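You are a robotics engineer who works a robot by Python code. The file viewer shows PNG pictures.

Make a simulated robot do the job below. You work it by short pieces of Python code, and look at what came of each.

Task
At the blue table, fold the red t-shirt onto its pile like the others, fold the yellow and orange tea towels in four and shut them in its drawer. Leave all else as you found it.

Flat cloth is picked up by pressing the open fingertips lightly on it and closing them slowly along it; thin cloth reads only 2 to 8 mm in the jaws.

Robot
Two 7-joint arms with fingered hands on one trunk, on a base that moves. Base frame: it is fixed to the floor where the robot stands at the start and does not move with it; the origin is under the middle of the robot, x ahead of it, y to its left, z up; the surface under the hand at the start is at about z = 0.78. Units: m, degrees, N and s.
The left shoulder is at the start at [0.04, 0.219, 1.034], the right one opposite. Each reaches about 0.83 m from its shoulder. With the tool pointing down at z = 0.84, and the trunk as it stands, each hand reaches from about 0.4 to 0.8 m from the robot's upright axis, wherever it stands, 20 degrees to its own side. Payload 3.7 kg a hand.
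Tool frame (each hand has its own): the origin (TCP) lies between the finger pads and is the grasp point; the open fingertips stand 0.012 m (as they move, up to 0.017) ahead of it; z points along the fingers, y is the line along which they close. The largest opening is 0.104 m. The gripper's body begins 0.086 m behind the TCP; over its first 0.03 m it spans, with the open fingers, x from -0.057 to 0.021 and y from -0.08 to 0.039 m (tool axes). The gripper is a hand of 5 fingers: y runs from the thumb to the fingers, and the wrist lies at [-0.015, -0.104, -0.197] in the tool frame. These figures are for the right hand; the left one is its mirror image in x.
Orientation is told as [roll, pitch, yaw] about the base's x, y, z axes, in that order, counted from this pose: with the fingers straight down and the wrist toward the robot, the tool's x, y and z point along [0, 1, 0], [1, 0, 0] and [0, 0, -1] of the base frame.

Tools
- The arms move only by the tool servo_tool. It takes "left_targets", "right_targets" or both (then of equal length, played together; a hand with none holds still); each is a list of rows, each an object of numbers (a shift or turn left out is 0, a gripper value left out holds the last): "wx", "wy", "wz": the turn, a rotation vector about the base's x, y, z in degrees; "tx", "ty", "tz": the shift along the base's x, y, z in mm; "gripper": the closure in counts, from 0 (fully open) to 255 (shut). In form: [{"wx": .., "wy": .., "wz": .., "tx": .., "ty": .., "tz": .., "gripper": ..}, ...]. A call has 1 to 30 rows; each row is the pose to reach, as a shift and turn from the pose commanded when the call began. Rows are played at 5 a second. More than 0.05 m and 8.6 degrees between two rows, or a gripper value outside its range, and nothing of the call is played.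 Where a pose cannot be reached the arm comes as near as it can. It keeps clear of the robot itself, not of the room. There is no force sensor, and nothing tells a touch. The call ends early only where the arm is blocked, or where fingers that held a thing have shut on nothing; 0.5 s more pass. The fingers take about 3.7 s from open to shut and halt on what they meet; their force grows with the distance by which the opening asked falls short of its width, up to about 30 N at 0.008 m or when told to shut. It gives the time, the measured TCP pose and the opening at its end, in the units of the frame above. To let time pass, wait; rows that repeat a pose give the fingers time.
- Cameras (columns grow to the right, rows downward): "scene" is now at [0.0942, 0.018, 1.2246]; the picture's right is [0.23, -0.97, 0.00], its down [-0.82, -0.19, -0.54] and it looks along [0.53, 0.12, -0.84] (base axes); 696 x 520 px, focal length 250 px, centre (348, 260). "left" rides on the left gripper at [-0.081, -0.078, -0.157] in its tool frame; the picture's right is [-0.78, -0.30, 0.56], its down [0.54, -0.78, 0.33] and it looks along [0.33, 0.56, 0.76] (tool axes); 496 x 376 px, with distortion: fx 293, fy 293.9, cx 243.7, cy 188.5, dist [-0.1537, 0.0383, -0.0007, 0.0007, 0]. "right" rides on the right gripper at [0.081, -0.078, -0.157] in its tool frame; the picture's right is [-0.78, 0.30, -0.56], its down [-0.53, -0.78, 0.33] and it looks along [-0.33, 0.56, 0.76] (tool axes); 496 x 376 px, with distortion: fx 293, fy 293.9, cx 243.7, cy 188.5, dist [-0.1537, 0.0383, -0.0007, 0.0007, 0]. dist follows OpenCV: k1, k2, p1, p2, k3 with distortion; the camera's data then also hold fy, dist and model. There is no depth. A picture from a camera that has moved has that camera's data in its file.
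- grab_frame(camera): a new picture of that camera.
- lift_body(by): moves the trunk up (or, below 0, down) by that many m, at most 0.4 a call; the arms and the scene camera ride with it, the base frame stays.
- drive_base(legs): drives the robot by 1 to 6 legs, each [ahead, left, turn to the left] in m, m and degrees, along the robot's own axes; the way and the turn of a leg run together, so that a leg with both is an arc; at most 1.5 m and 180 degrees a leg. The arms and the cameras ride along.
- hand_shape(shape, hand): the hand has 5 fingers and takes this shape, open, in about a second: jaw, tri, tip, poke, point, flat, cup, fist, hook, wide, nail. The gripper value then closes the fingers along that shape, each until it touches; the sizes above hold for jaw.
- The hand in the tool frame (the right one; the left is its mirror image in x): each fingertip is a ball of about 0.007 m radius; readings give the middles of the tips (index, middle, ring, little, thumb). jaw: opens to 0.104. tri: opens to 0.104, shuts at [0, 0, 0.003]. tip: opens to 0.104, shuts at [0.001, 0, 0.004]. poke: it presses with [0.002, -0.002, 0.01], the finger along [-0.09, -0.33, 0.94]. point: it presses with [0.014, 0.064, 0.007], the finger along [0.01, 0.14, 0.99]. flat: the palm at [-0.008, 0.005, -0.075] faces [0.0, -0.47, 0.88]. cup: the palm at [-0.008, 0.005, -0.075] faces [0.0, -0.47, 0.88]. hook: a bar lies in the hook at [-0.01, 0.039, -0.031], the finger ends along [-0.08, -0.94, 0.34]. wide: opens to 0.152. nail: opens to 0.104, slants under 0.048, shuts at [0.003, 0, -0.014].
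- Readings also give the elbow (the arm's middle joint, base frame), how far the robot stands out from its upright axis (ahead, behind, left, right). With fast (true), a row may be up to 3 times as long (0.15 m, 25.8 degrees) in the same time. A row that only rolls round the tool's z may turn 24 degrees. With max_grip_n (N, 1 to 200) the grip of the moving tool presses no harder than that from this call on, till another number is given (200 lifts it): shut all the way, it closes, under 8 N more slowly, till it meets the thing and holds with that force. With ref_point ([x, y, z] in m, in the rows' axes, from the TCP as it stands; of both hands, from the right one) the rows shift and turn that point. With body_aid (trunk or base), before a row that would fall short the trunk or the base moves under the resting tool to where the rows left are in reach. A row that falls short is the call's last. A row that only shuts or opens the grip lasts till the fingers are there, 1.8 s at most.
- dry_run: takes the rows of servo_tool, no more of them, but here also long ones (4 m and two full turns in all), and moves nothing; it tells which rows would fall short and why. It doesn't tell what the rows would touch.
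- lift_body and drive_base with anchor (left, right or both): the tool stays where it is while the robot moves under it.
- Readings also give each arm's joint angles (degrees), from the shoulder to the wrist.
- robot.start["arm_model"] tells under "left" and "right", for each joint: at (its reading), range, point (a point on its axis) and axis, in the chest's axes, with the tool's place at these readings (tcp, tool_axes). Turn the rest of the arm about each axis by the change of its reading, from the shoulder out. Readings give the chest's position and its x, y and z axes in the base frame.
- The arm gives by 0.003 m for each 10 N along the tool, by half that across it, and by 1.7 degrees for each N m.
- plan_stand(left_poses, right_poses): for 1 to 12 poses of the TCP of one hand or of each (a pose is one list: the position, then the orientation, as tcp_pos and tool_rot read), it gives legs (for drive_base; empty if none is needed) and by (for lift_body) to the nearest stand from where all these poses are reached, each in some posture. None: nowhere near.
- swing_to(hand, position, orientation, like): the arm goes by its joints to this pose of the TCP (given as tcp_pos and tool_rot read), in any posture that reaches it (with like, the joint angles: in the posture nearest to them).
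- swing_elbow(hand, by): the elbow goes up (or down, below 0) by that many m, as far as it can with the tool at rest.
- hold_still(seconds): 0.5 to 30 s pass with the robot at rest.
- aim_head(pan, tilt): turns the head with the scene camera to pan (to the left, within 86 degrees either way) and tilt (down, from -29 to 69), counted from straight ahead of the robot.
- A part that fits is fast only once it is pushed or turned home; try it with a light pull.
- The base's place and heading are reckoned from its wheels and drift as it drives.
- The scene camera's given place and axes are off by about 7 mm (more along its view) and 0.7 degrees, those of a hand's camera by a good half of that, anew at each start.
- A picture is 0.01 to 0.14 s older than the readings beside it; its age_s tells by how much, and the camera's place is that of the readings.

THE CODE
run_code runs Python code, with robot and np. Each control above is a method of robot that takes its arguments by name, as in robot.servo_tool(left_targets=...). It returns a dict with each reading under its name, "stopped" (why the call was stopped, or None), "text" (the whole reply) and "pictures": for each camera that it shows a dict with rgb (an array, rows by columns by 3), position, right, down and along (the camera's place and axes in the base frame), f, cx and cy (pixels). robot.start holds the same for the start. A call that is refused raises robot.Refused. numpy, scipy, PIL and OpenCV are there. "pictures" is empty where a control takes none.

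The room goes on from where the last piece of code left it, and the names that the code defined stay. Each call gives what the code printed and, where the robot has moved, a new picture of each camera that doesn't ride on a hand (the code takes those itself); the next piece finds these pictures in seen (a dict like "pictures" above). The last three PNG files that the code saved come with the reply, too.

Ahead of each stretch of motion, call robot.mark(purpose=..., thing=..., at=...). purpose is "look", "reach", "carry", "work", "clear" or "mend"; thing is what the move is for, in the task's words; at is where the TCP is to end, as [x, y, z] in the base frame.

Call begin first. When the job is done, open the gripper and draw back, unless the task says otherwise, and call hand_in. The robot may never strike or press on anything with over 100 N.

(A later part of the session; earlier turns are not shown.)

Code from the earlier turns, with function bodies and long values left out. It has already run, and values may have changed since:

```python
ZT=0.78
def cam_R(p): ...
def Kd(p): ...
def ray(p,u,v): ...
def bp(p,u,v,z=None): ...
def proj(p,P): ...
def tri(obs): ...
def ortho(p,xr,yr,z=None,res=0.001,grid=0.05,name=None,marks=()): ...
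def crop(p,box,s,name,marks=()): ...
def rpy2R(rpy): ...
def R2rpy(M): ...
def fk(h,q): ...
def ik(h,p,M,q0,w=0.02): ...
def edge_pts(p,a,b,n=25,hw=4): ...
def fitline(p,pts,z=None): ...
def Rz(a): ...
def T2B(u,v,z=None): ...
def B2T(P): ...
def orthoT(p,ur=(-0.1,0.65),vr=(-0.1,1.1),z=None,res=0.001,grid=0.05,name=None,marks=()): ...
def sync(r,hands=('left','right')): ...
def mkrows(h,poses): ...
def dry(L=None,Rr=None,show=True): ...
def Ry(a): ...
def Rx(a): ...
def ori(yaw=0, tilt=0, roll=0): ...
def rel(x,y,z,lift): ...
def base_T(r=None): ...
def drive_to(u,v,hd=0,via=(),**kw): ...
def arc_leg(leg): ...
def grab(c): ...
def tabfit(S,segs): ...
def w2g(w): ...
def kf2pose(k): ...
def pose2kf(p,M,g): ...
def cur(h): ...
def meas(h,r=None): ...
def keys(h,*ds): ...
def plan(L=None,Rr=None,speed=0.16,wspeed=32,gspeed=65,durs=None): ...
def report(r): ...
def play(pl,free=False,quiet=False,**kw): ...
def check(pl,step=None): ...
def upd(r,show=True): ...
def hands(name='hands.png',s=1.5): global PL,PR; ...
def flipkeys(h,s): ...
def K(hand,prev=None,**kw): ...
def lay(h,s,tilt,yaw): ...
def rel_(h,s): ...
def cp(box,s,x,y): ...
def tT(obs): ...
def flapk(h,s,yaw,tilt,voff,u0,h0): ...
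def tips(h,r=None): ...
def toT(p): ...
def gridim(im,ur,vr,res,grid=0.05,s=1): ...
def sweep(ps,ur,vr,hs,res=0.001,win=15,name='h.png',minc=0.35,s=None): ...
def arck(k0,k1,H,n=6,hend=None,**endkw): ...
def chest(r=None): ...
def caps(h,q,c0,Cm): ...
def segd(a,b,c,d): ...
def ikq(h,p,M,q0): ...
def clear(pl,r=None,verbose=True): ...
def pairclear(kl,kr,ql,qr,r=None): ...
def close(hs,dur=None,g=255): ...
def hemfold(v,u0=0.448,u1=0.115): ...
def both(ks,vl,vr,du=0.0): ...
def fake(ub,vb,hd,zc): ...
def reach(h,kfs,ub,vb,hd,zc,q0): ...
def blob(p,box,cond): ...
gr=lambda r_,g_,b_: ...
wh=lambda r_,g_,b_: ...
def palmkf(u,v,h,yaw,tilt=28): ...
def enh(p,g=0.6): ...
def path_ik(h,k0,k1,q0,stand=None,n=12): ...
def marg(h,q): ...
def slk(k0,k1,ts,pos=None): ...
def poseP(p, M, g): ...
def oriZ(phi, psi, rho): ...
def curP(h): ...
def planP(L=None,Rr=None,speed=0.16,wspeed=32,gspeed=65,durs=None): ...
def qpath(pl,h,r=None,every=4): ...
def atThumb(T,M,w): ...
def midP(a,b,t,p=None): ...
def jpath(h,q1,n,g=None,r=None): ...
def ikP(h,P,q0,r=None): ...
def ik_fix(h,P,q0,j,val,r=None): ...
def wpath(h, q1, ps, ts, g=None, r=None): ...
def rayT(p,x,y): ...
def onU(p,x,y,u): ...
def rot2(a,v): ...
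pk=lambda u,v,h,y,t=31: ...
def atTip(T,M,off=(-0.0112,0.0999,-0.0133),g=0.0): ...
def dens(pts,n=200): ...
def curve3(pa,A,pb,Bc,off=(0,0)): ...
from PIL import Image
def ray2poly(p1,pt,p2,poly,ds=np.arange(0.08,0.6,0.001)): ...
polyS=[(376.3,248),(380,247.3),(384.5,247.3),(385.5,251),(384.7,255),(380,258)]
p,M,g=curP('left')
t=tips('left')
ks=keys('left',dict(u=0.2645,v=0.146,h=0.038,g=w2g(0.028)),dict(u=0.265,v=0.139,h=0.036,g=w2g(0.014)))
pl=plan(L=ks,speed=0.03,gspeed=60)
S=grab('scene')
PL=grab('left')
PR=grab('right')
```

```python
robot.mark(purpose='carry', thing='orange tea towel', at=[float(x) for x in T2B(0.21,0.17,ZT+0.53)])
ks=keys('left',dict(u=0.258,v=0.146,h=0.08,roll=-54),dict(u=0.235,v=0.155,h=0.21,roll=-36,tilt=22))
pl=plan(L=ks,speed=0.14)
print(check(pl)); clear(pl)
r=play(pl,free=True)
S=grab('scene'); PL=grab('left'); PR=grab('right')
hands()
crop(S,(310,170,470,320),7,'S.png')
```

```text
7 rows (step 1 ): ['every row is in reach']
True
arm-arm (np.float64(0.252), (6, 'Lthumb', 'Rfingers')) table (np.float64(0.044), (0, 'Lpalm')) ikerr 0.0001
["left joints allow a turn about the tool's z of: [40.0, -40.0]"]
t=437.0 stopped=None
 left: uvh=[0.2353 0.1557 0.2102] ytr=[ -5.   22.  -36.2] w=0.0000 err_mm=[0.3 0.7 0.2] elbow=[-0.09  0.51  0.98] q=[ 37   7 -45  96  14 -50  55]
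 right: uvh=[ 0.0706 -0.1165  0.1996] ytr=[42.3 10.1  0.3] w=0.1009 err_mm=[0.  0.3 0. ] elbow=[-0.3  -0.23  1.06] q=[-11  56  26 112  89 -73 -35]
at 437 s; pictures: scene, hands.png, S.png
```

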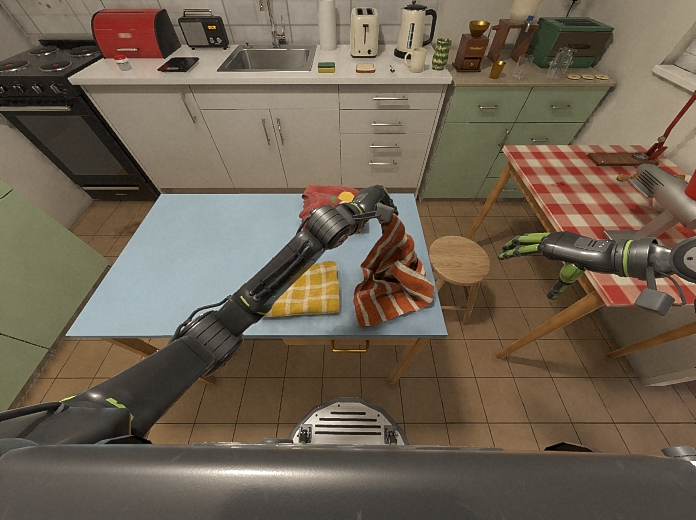

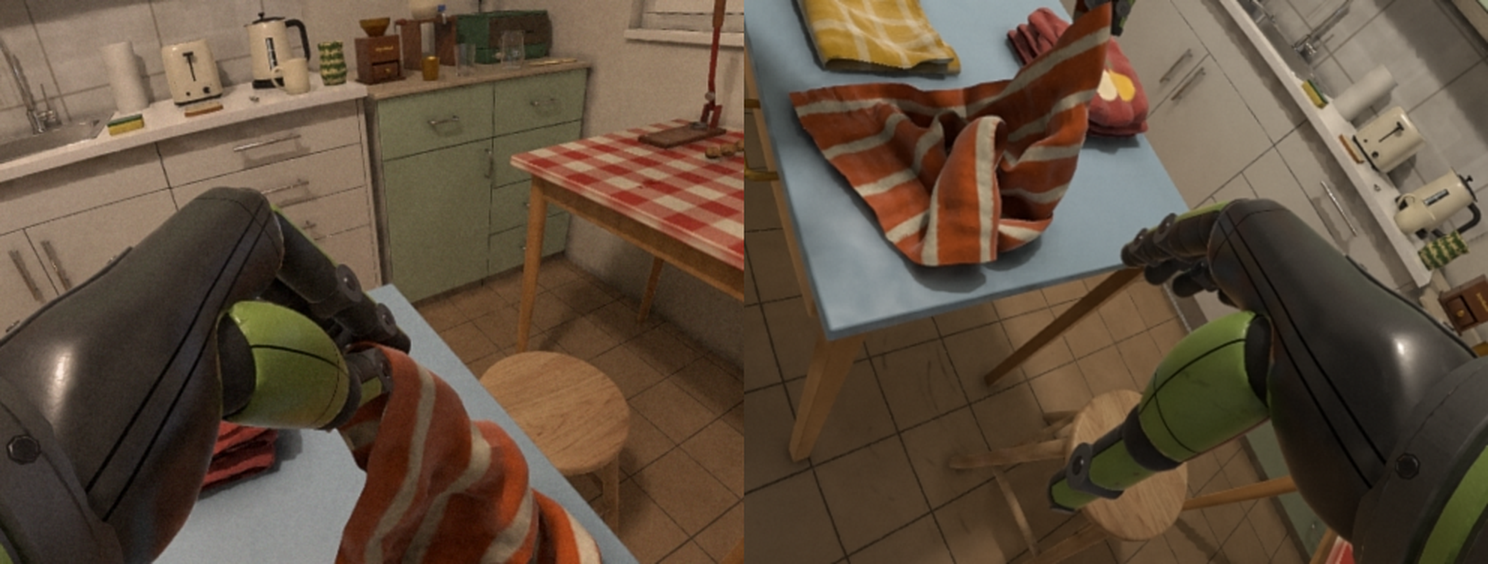

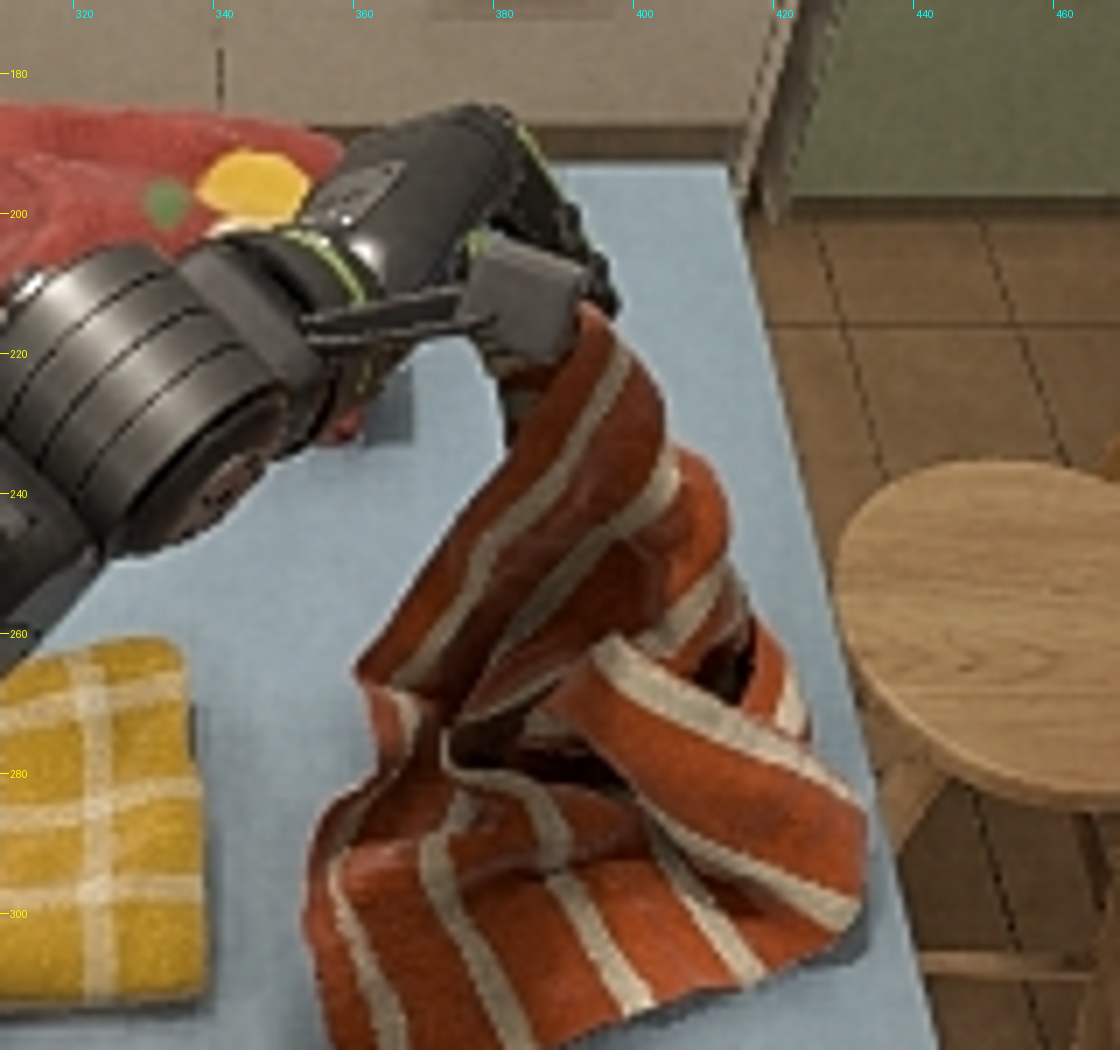

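```python
print(np.round(B2T(bp(S,359,327,ZT+0.003)),3))
ks=keys('left',dict(u=0.22,v=0.16,h=0.36,roll=-18,tilt=30),dict(u=0.21,v=0.165,h=0.53,roll=0,tilt=38,yaw=-12))
pl=plan(L=ks,speed=0.15)
print(check(pl)); clear(pl)
print(qpath(pl,'left'))
```

```text
[0.019 0.23  0.783]
11 rows (step 1 ): ['every row is in reach']
True
arm-arm (np.float64(0.246), (6, 'Lwrist', 'Rupper')) table (np.float64(0.161), (0, 'Lupper')) ikerr 0.0
left 3 [ 49.   2. -46. 105.   5. -76.  55.] 0.0 [-0.04  0.47  1.03]
left 7 [ 69.  -5. -46. 103.   5. -95.  48.] 0.0 [0.01 0.43 1.13]
left 10 [ 80.  -8. -44.  98.   7. -99.  43.] 0.0 [0.02 0.42 1.18]
None
at 437 s; pictures: scene
```

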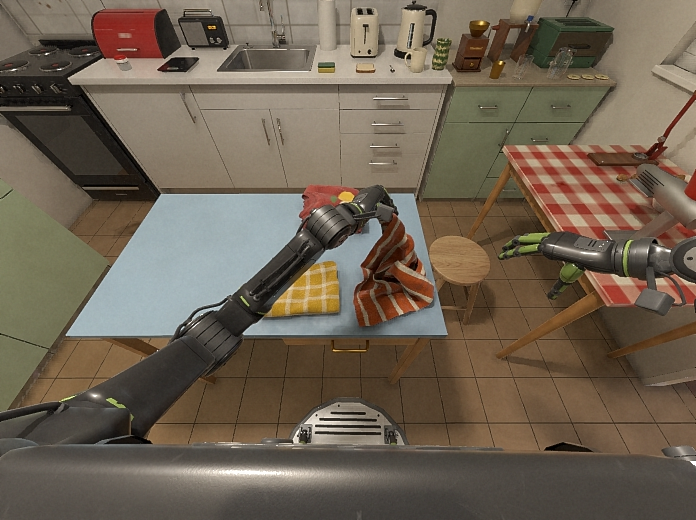

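```python
ks=keys('left',dict(u=0.22,v=0.16,h=0.36,roll=-20,tilt=33),dict(u=0.21,v=0.165,h=0.53,roll=-4,tilt=45,yaw=-12))
pl=plan(L=ks,speed=0.15)
r=play(pl,free=True)
import time; time.sleep(0.8)
S=grab('scene'); PL=grab('left'); PR=grab('right')
hands()
crop(S,(300,80,520,340),4,'S.png')
```

```text
["left joints allow a turn about the tool's z of: [180.0, -50.0]"]
t=440.4 stopped=None
 left: uvh=[0.21   0.1648 0.5296] ytr=[-12.4  44.8  -3.6] w=0.0000 err_mm=[ 0.  -0.2 -0.4] elbow=[0.03 0.46 1.18] q=[ 79  -1 -49 104   7 -92  50]
 right: uvh=[ 0.0705 -0.1165  0.1997] ytr=[42.3 10.1  0.3] w=0.1009 err_mm=[-0.1  0.3  0.1] elbow=[-0.3  -0.23  1.06] q=[-11  56  26 112  89 -73 -35]
at 444 s; pictures: scene, hands.png, S.png
```

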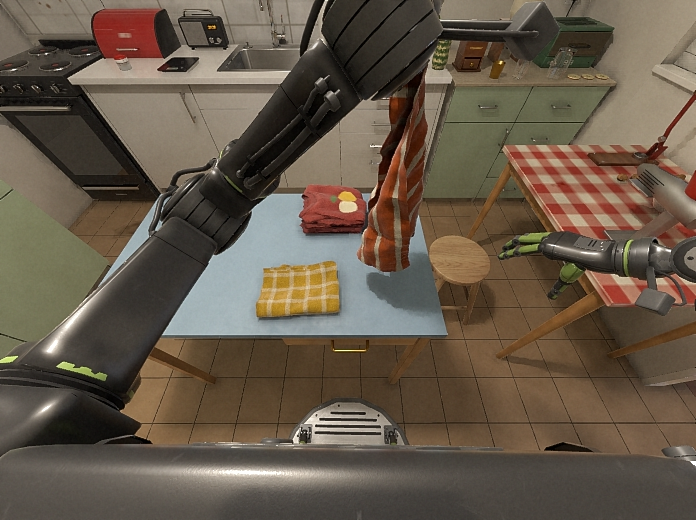

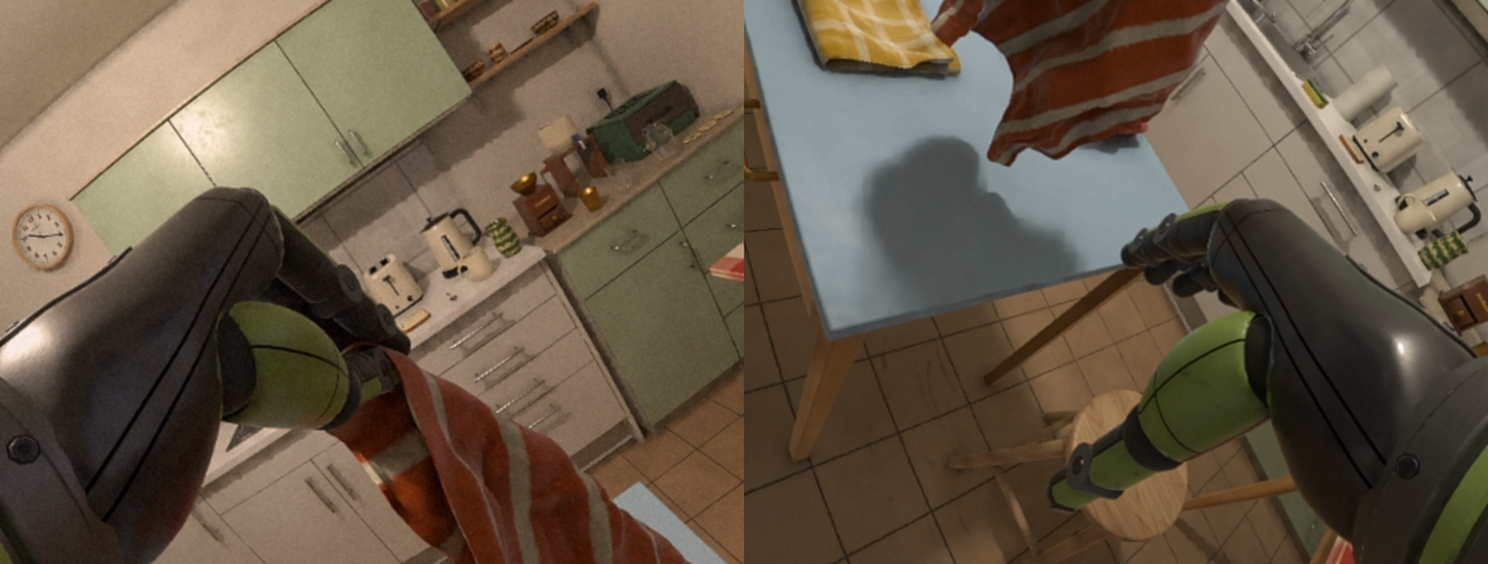

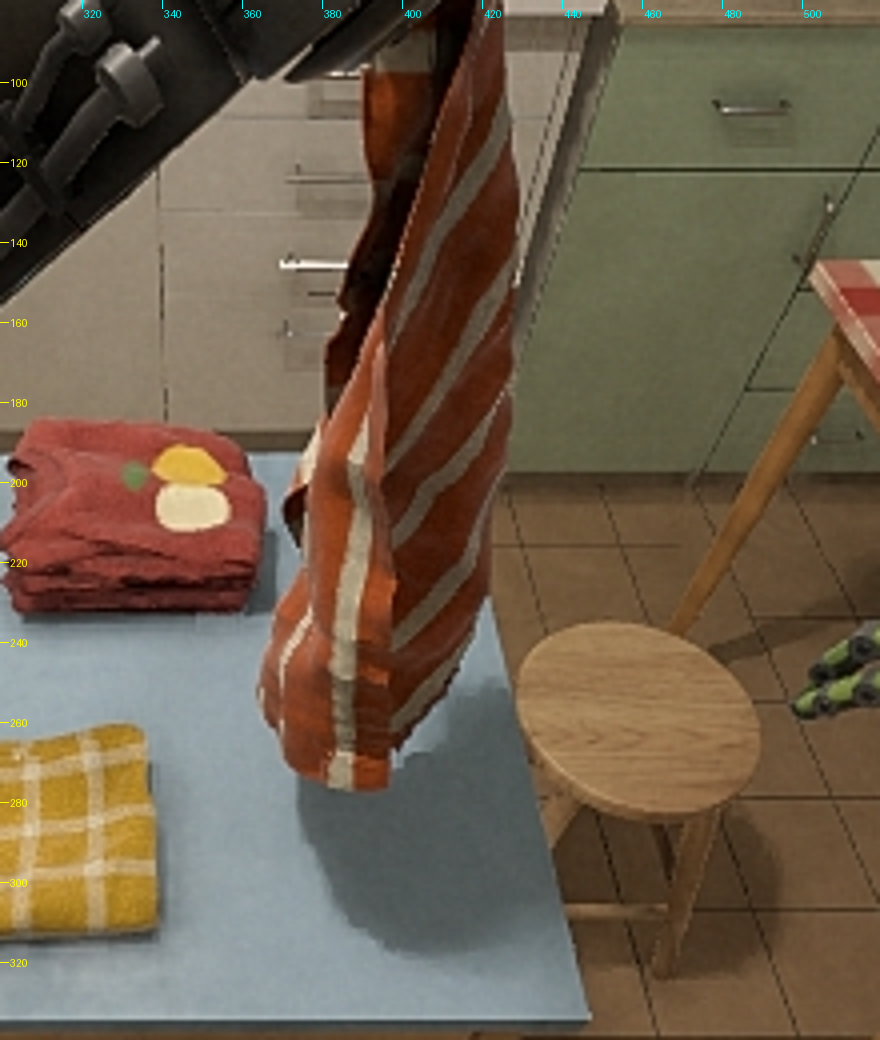

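```python
ims=[]
for i in range(4):
    S=grab('scene'); ims.append(S['rgb'][150:320,330:460])
PR=grab('right')
Image.fromarray(np.hstack(ims)).resize((130*4*3,170*3),Image.LANCZOS).save('S.png')
Image.fromarray(PR['rgb']).resize((992,752),Image.LANCZOS).save('R.png')
```

```text
at 447 s; pictures: S.png, R.png
```

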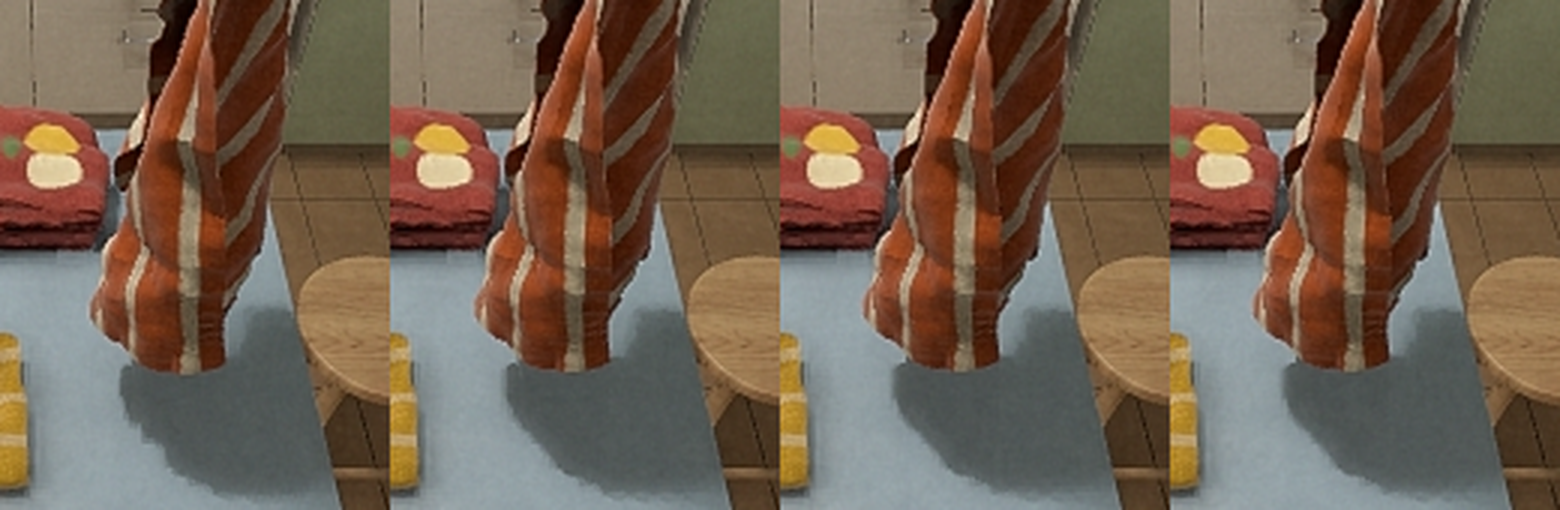

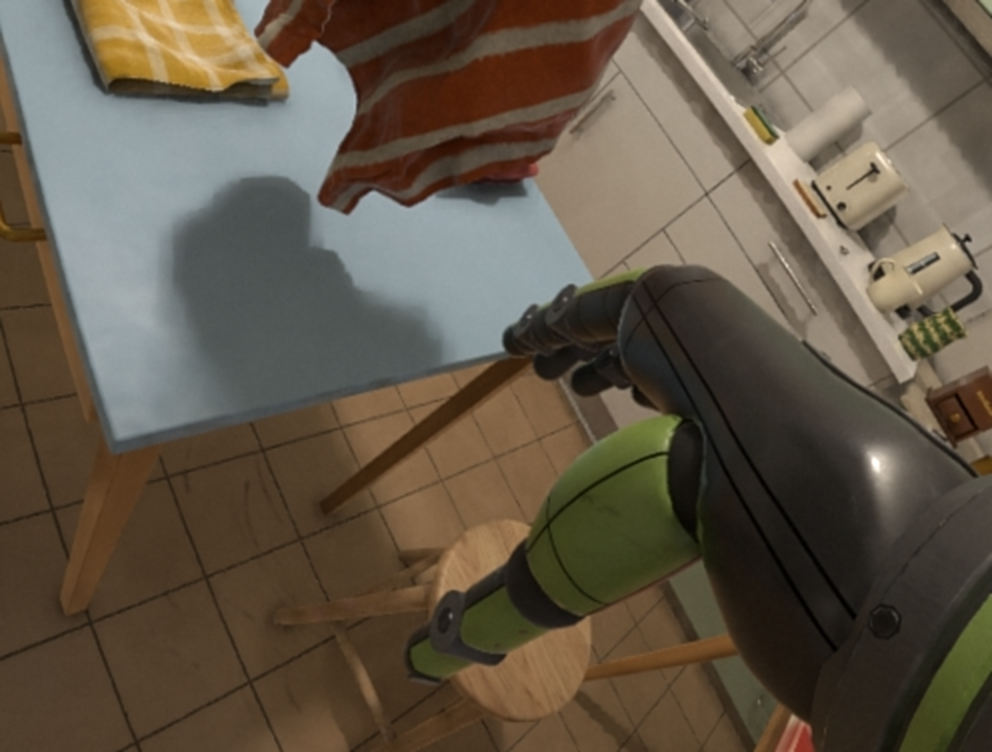

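```python
S=grab('scene'); PR=grab('right')
crop(S,(345,190,435,290),11,'S.png')
Q=dict(PR); Q['rgb']=enh(PR,0.7)['rgb'] if isinstance(enh(PR,0.7),dict) else enh(PR,0.7)
crop(Q,(105,0,225,115),9,'R.png')
```

```text
at 447 s; pictures: S.png, R.png
```

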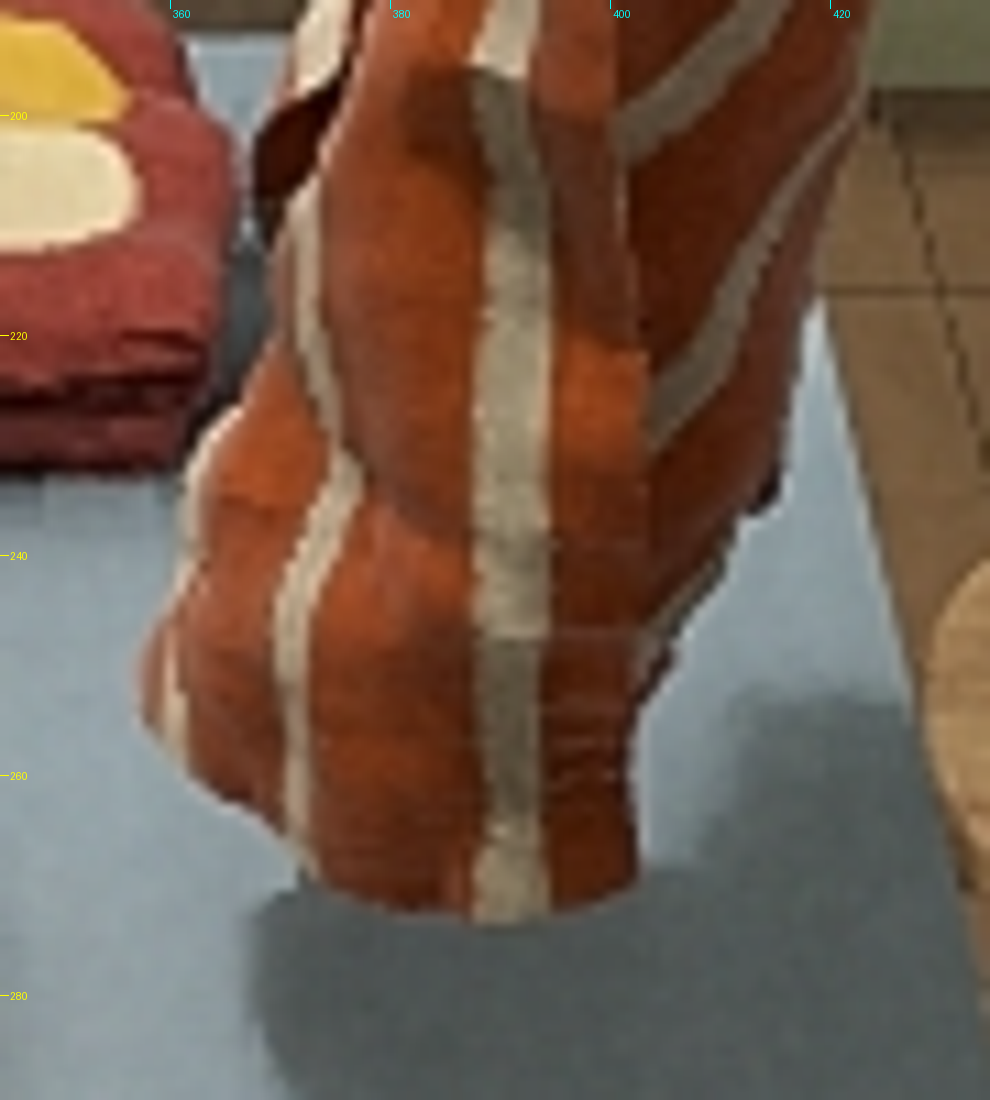

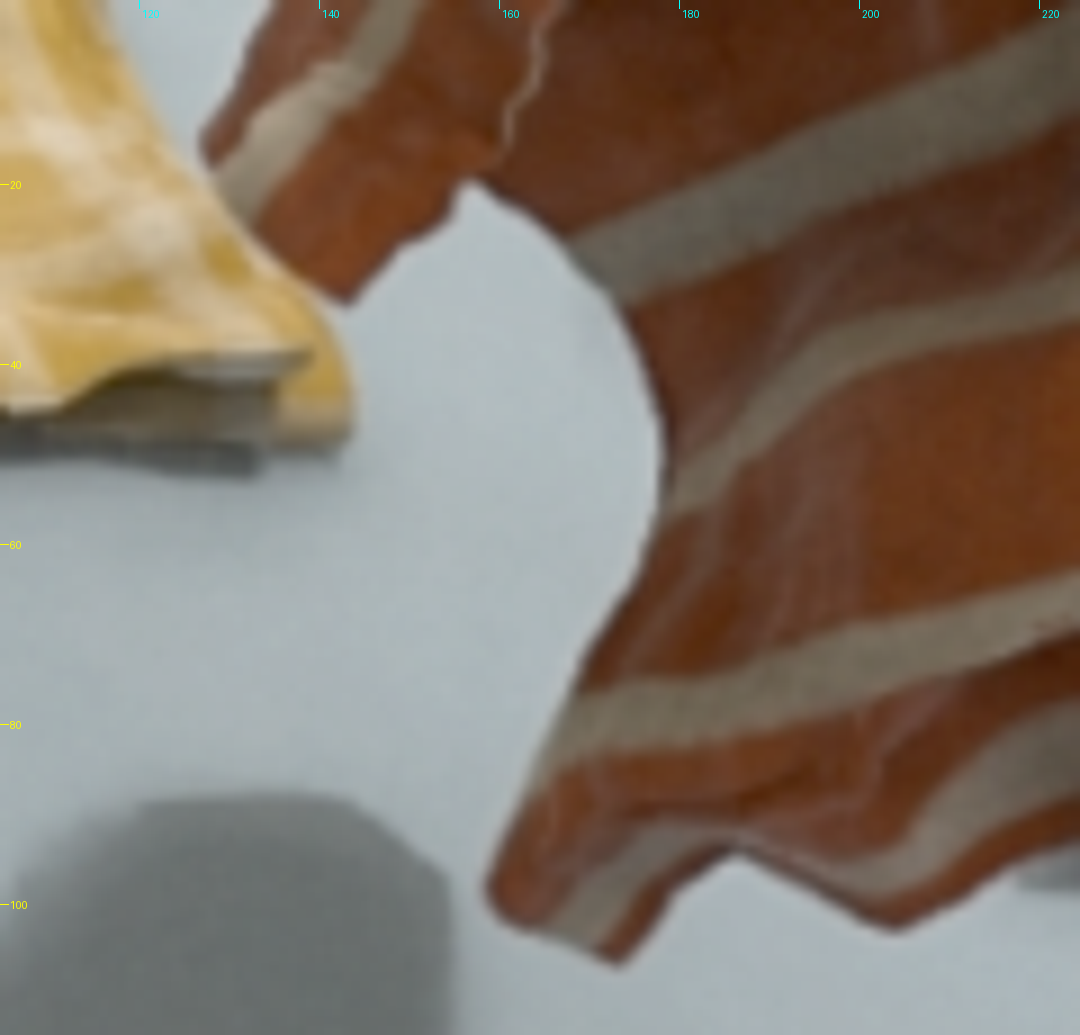

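```python
print('Q',tT([(S,402.5,269.7),(PR,143.2,33.5)]))
print('s1a',tT([(S,394.3,272.3),(PR,132.5,24.3)]))
print('s1b',tT([(S,387.5,273),(PR,128.2,18.5)]))
polyS=[(402.5,269.7),(402,258),(403.5,247),(403.3,235),(403.2,222),(401.2,208),(400.3,190)]
for pt in [(149,27),(154.5,23.5),(156.5,19.5),(160.5,17),(161,12),(164.5,7),(166,0)]:
    print(pt, ray2poly(PR,pt,S,polyS,ds=np.arange(0.25,0.7,0.001)))
polyS=[(391,273),(391,255),(391,235),(391.5,212),(390,195)]
for pt in [(130.5,21),(136,13),(144,9),(147,1)]:
    print('stripe',pt, ray2poly(PR,pt,S,polyS,ds=np.arange(0.25,0.7,0.001)))
```

```text
Q (array([0.1052, 0.1305, 0.1571]), array([0.0062, 0.0062]))
s1a (array([0.1007, 0.1496, 0.1528]), array([0.0061, 0.0061]))
s1b (array([0.1016, 0.1649, 0.1487]), array([0.0064, 0.0064]))
(149, 27) [([0.115, 0.133, 0.168], np.float64(0.2))]
(154.5, 23.5) [([0.12, 0.133, 0.173], np.float64(0.1))]
(156.5, 19.5) [([0.12, 0.134, 0.179], np.float64(0.3))]
(160.5, 17) [([0.123, 0.134, 0.182], np.float64(0.1))]
(161, 12) [([0.121, 0.135, 0.188], np.float64(0.3))]
(164.5, 7) [([0.122, 0.135, 0.195], np.float64(0.1))]
(166, 0) [([0.121, 0.136, 0.202], np.float64(0.1))]
stripe (130.5, 21) [([0.107, 0.157, 0.154], np.float64(0.2))]
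stripe (136, 13) [([0.11, 0.159, 0.165], np.float64(0.1))]
stripe (144, 9) [([0.116, 0.159, 0.172], np.float64(0.4))]
stripe (147, 1) [([0.116, 0.16, 0.181], np.float64(0.1))]
at 447 s; pictures: none, as the robot has not moved
```

```python
print('T',tT([(S,405,250),(PR,173.5,107)]))
def Mzy(z,y):
    z=np.array(z,float); z/=np.linalg.norm(z); y=np.array(y,float); y-=z*(y@z); y/=np.linalg.norm(y); x=np.cross(y,z)
    o=T2B(0,0,0); A=np.array([T2B(1,0,0)-o,T2B(0,1,0)-o,[0,0,1]]).T
    return A@np.array([x,y,z]).T
def zdir(hd,pu): return [np.cos(np.radians(pu))*np.cos(np.radians(hd)),np.cos(np.radians(pu))*np.sin(np.radians(hd)),np.sin(np.radians(pu))]
Mg=Mzy(zdir(82,10),[1,0,-0.2])
print(np.round(Mg,2))
a=curP('right')
pre=poseP([0.104,0.065,0.168],Mg,w2g(0.052))
print(pre[0] if isinstance(pre,tuple) else pre)
mid=midP(a,pre,0.55,p=[0.085,-0.04,0.18])
fin=poseP([0.116,0.154,0.183],Mg,w2g(0.052))
pl=planP(Rr=[mid,pre,fin],speed=0.14)
print(check(pl)); clear(pl); qpath(pl,'right',every=3)
print([ (j['range']) for j in robot.start['arm_model']['right']['joints']] if 'joints' in robot.start['arm_model']['right'] else robot.start['arm_model']['right'].keys())
```

```text
T (array([0.1973, 0.1015, 0.0813]), array([0.0147, 0.0147]))
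[[ 0.15  0.93  0.34]
 [-0.23 -0.3   0.92]
 [ 0.96 -0.21  0.17]]
[ 0.46953171 -0.06184878  0.948     ]
22 rows (step 1 ): ['every row is in reach']
True
arm-arm (np.float64(0.248), (0, 'Lwrist', 'Rupper')) table (np.float64(0.082), (20, 'Rwrist')) ikerr 0.0003
right 2 [ -9.  53.  24. 109.  94. -72. -28.] 0.0 [-0.29 -0.22  1.04]
right 5 [ -9.  48.  23. 105.  99. -70. -19.] 0.0 [-0.3  -0.2   1.01]
right 8 [-10.  41.  23. 102. 103. -66.  -9.] 0.0 [-0.31 -0.18  0.99]
right 11 [-11.  33.  21. 102. 106. -61.  -0.] 0.0 [-0.32 -0.14  0.96]
right 14 [-15.  23.  19. 104. 108. -52.  11.] 0.0 [-0.34 -0.09  0.94]
right 17 [-17.  14.  13. 107. 104. -42.  20.] 0.0 [-0.35 -0.05  0.92]
right 20 [-15.  10.   2. 112.  90. -32.  28.] 0.0 [-0.35 -0.02  0.92]
right 21 [-15.   9.  -1. 113.  85. -30.  31.] 0.0 [-0.34 -0.01  0.92]
dict_keys(['at', 'range', 'point', 'axis', 'slides', 'tcp', 'tool_axes'])
at 447 s; pictures: scene
```

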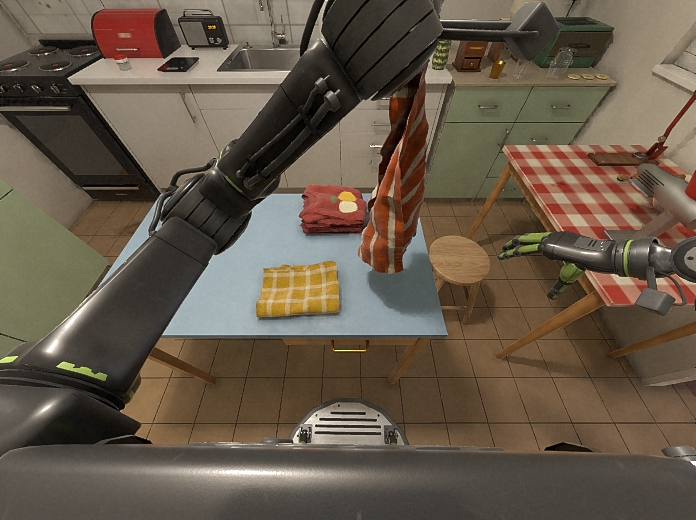

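```python
robot.mark(purpose='reach', thing='orange tea towel', at=[float(x) for x in T2B(0.116,0.154,ZT+0.183)])
PR0=PR; S0=S
pl=planP(Rr=[mid,pre],speed=0.15)
r=play(pl,free=True)
S=grab('scene'); PR=grab('right')
Image.fromarray(PR['rgb']).resize((1488,1128),Image.LANCZOS).save('R.png')
crop(S,(345,190,465,310),9,'S.png')
```

```text
["right joints allow a turn about the tool's z of: [190.0, -160.0]"]
t=451.5 stopped=None
 left: uvh=[0.2102 0.1649 0.5295] ytr=[-12.4  44.8  -3.6] w=0.0000 err_mm=[ 0.2  0.  -0.1] elbow=[0.03 0.45 1.18] q=[ 79  -2 -49 104   7 -92  50]
 right: uvh=[0.1037 0.0654 0.1683] ytr=[-18.1 -12.4 100.2] w=0.0519 err_mm=[-0.3  0.4  0.3] elbow=[-0.36 -0.04  0.92] q=[-17  13  13 108 103 -41  21]
at 452 s; pictures: scene, R.png, S.png
```

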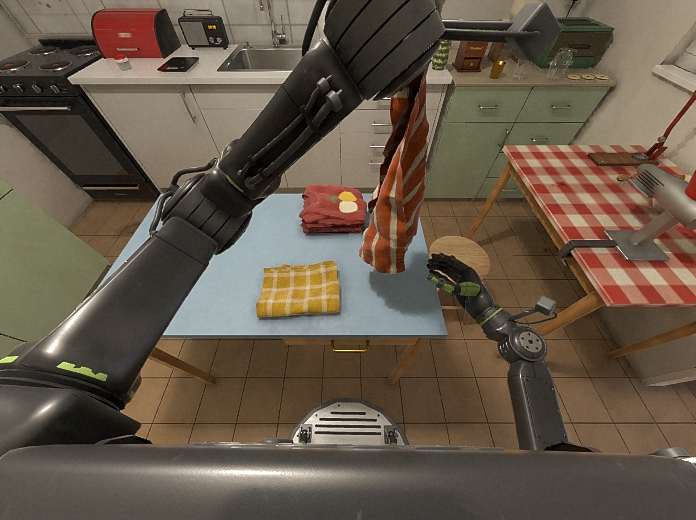

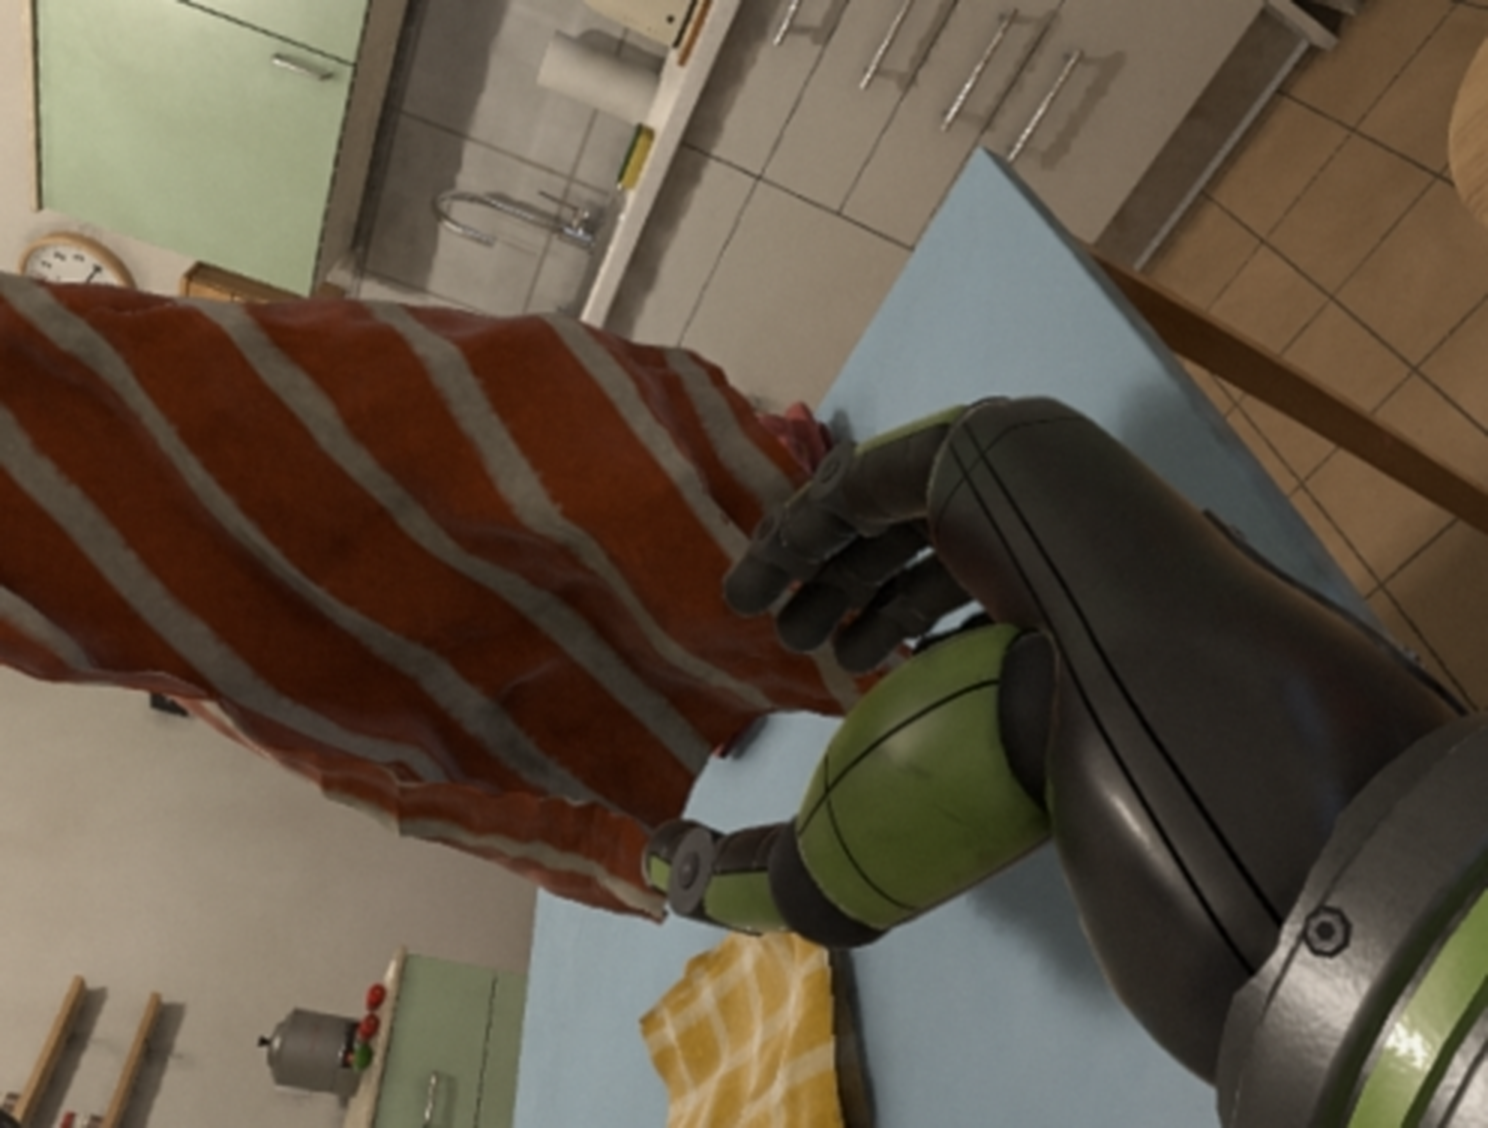

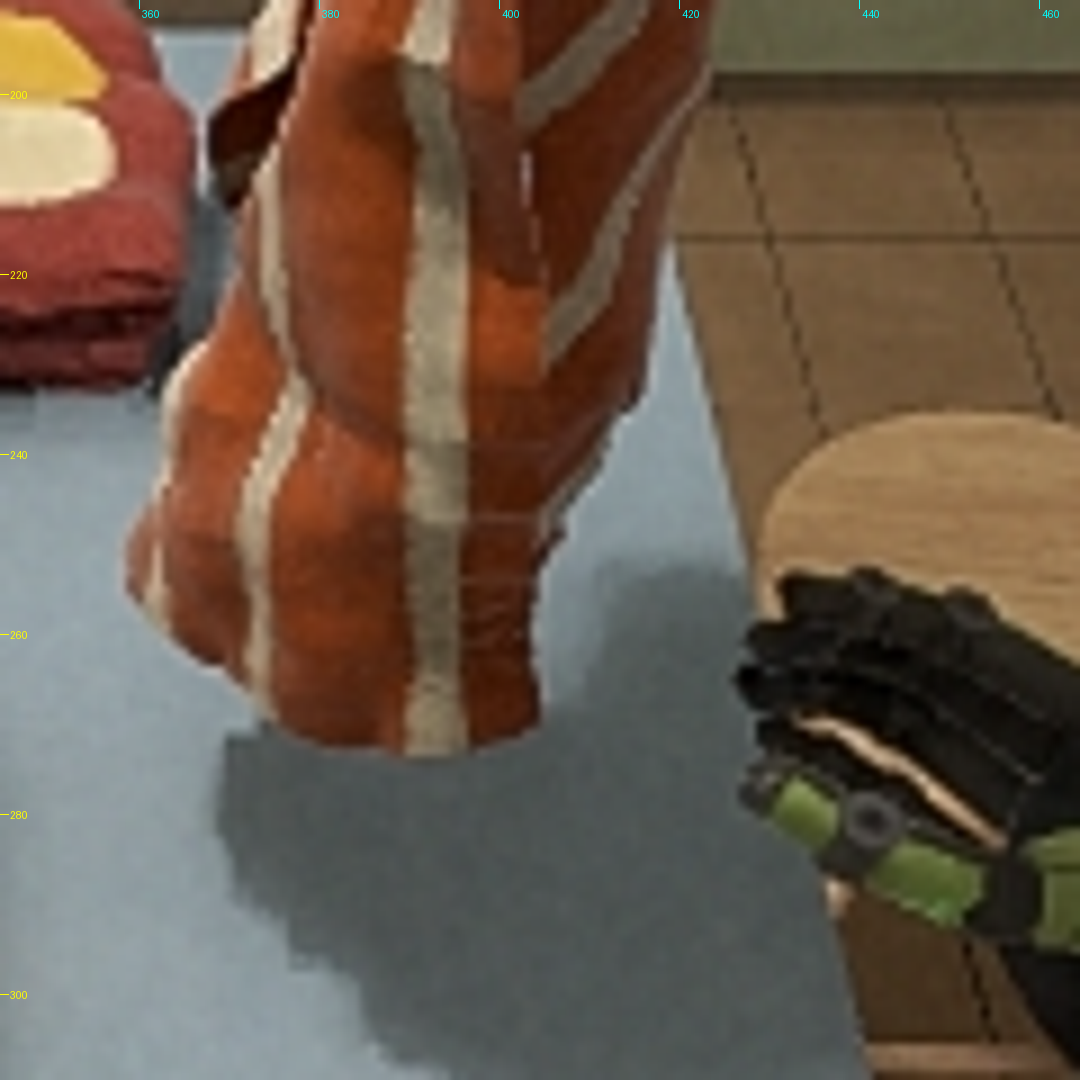

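```python
Q=dict(PR); e=enh(PR,0.6); Q['rgb']=e['rgb'] if isinstance(e,dict) else e
t=tips('right')
mk=[proj(PR,T2B(x[0],x[1],ZT+x[2])) for x in t]
print(np.round(mk,1)); print(np.round([proj(S,T2B(x[0],x[1],ZT+x[2])) for x in t],1))
for P in [(0.105,0.13,0.157),(0.12,0.134,0.179),(0.122,0.135,0.195),(0.101,0.15,0.153),(0.116,0.159,0.172)]:
    print(P,np.round(proj(PR,T2B(P[0],P[1],ZT+P[2])),1))
crop(Q,(110,220,270,330),8,'R.png')
```

```text
[[247.4 199.1]
 [265.1 212.5]
 [284.2 220.9]
 [310.2 224.7]
 [223.3 293.2]]
[[433.1 253.4]
 [429.8 258.7]
 [428.5 263.5]
 [430.2 268.9]
 [430.5 274.2]]
(0.105, 0.13, 0.157) [222. 289.]
(0.12, 0.134, 0.179) [196.1 269.7]
(0.122, 0.135, 0.195) [177.6 264.1]
(0.101, 0.15, 0.153) [217.6 304.2]
(0.116, 0.159, 0.172) [194.6 288.7]
at 452 s; pictures: R.png
```

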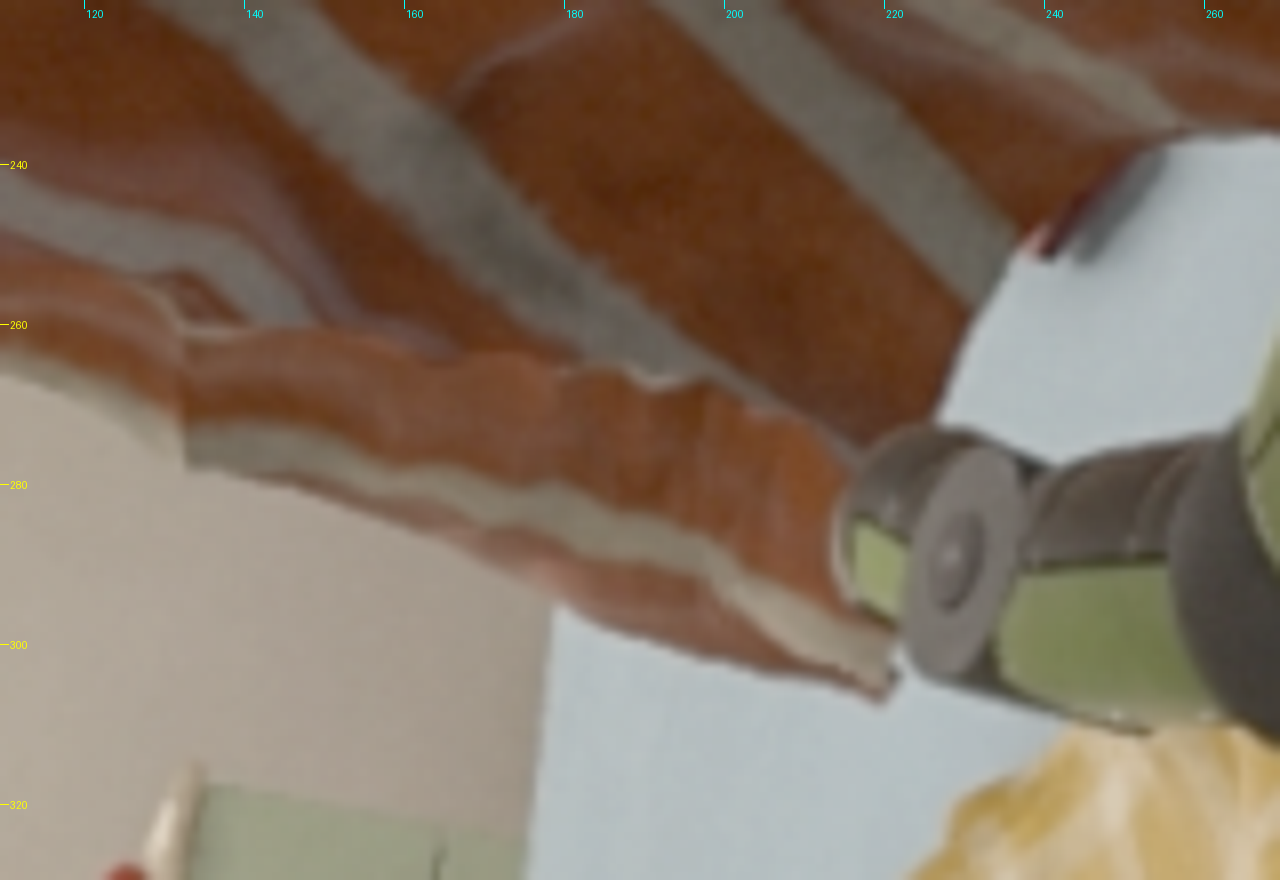

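```python
fin=poseP([0.1155,0.155,0.185],Mg,w2g(0.048))
pl=planP(Rr=[poseP([0.111,0.115,0.178],Mg,w2g(0.052)),fin],speed=0.09)
r=play(pl,free=True)
S=grab('scene'); PR=grab('right')
Q=dict(PR); e=enh(PR,0.7); Q['rgb']=e['rgb'] if isinstance(e,dict) else e
crop(Q,(120,140,380,376),4,'R.png')
crop(S,(345,190,465,310),9,'S.png')
```

```text
["right joints allow a turn about the tool's z of: [0.0, 0.0]"]
t=453.3 stopped=None
 left: uvh=[0.2101 0.165  0.5296] ytr=[-12.4  44.8  -3.6] w=0.0000 err_mm=[0.1 0.1 0. ] elbow=[0.03 0.45 1.18] q=[ 79  -2 -49 104   7 -92  50]
 right: uvh=[0.1156 0.1552 0.1861] ytr=[-18.1 -12.4 100.2] w=0.0481 err_mm=[0.1 0.2 1.1] elbow=[-0.34 -0.03  0.92] q=[-15  12  -3 114  86 -26  33]
at 453 s; pictures: scene, R.png, S.png
```

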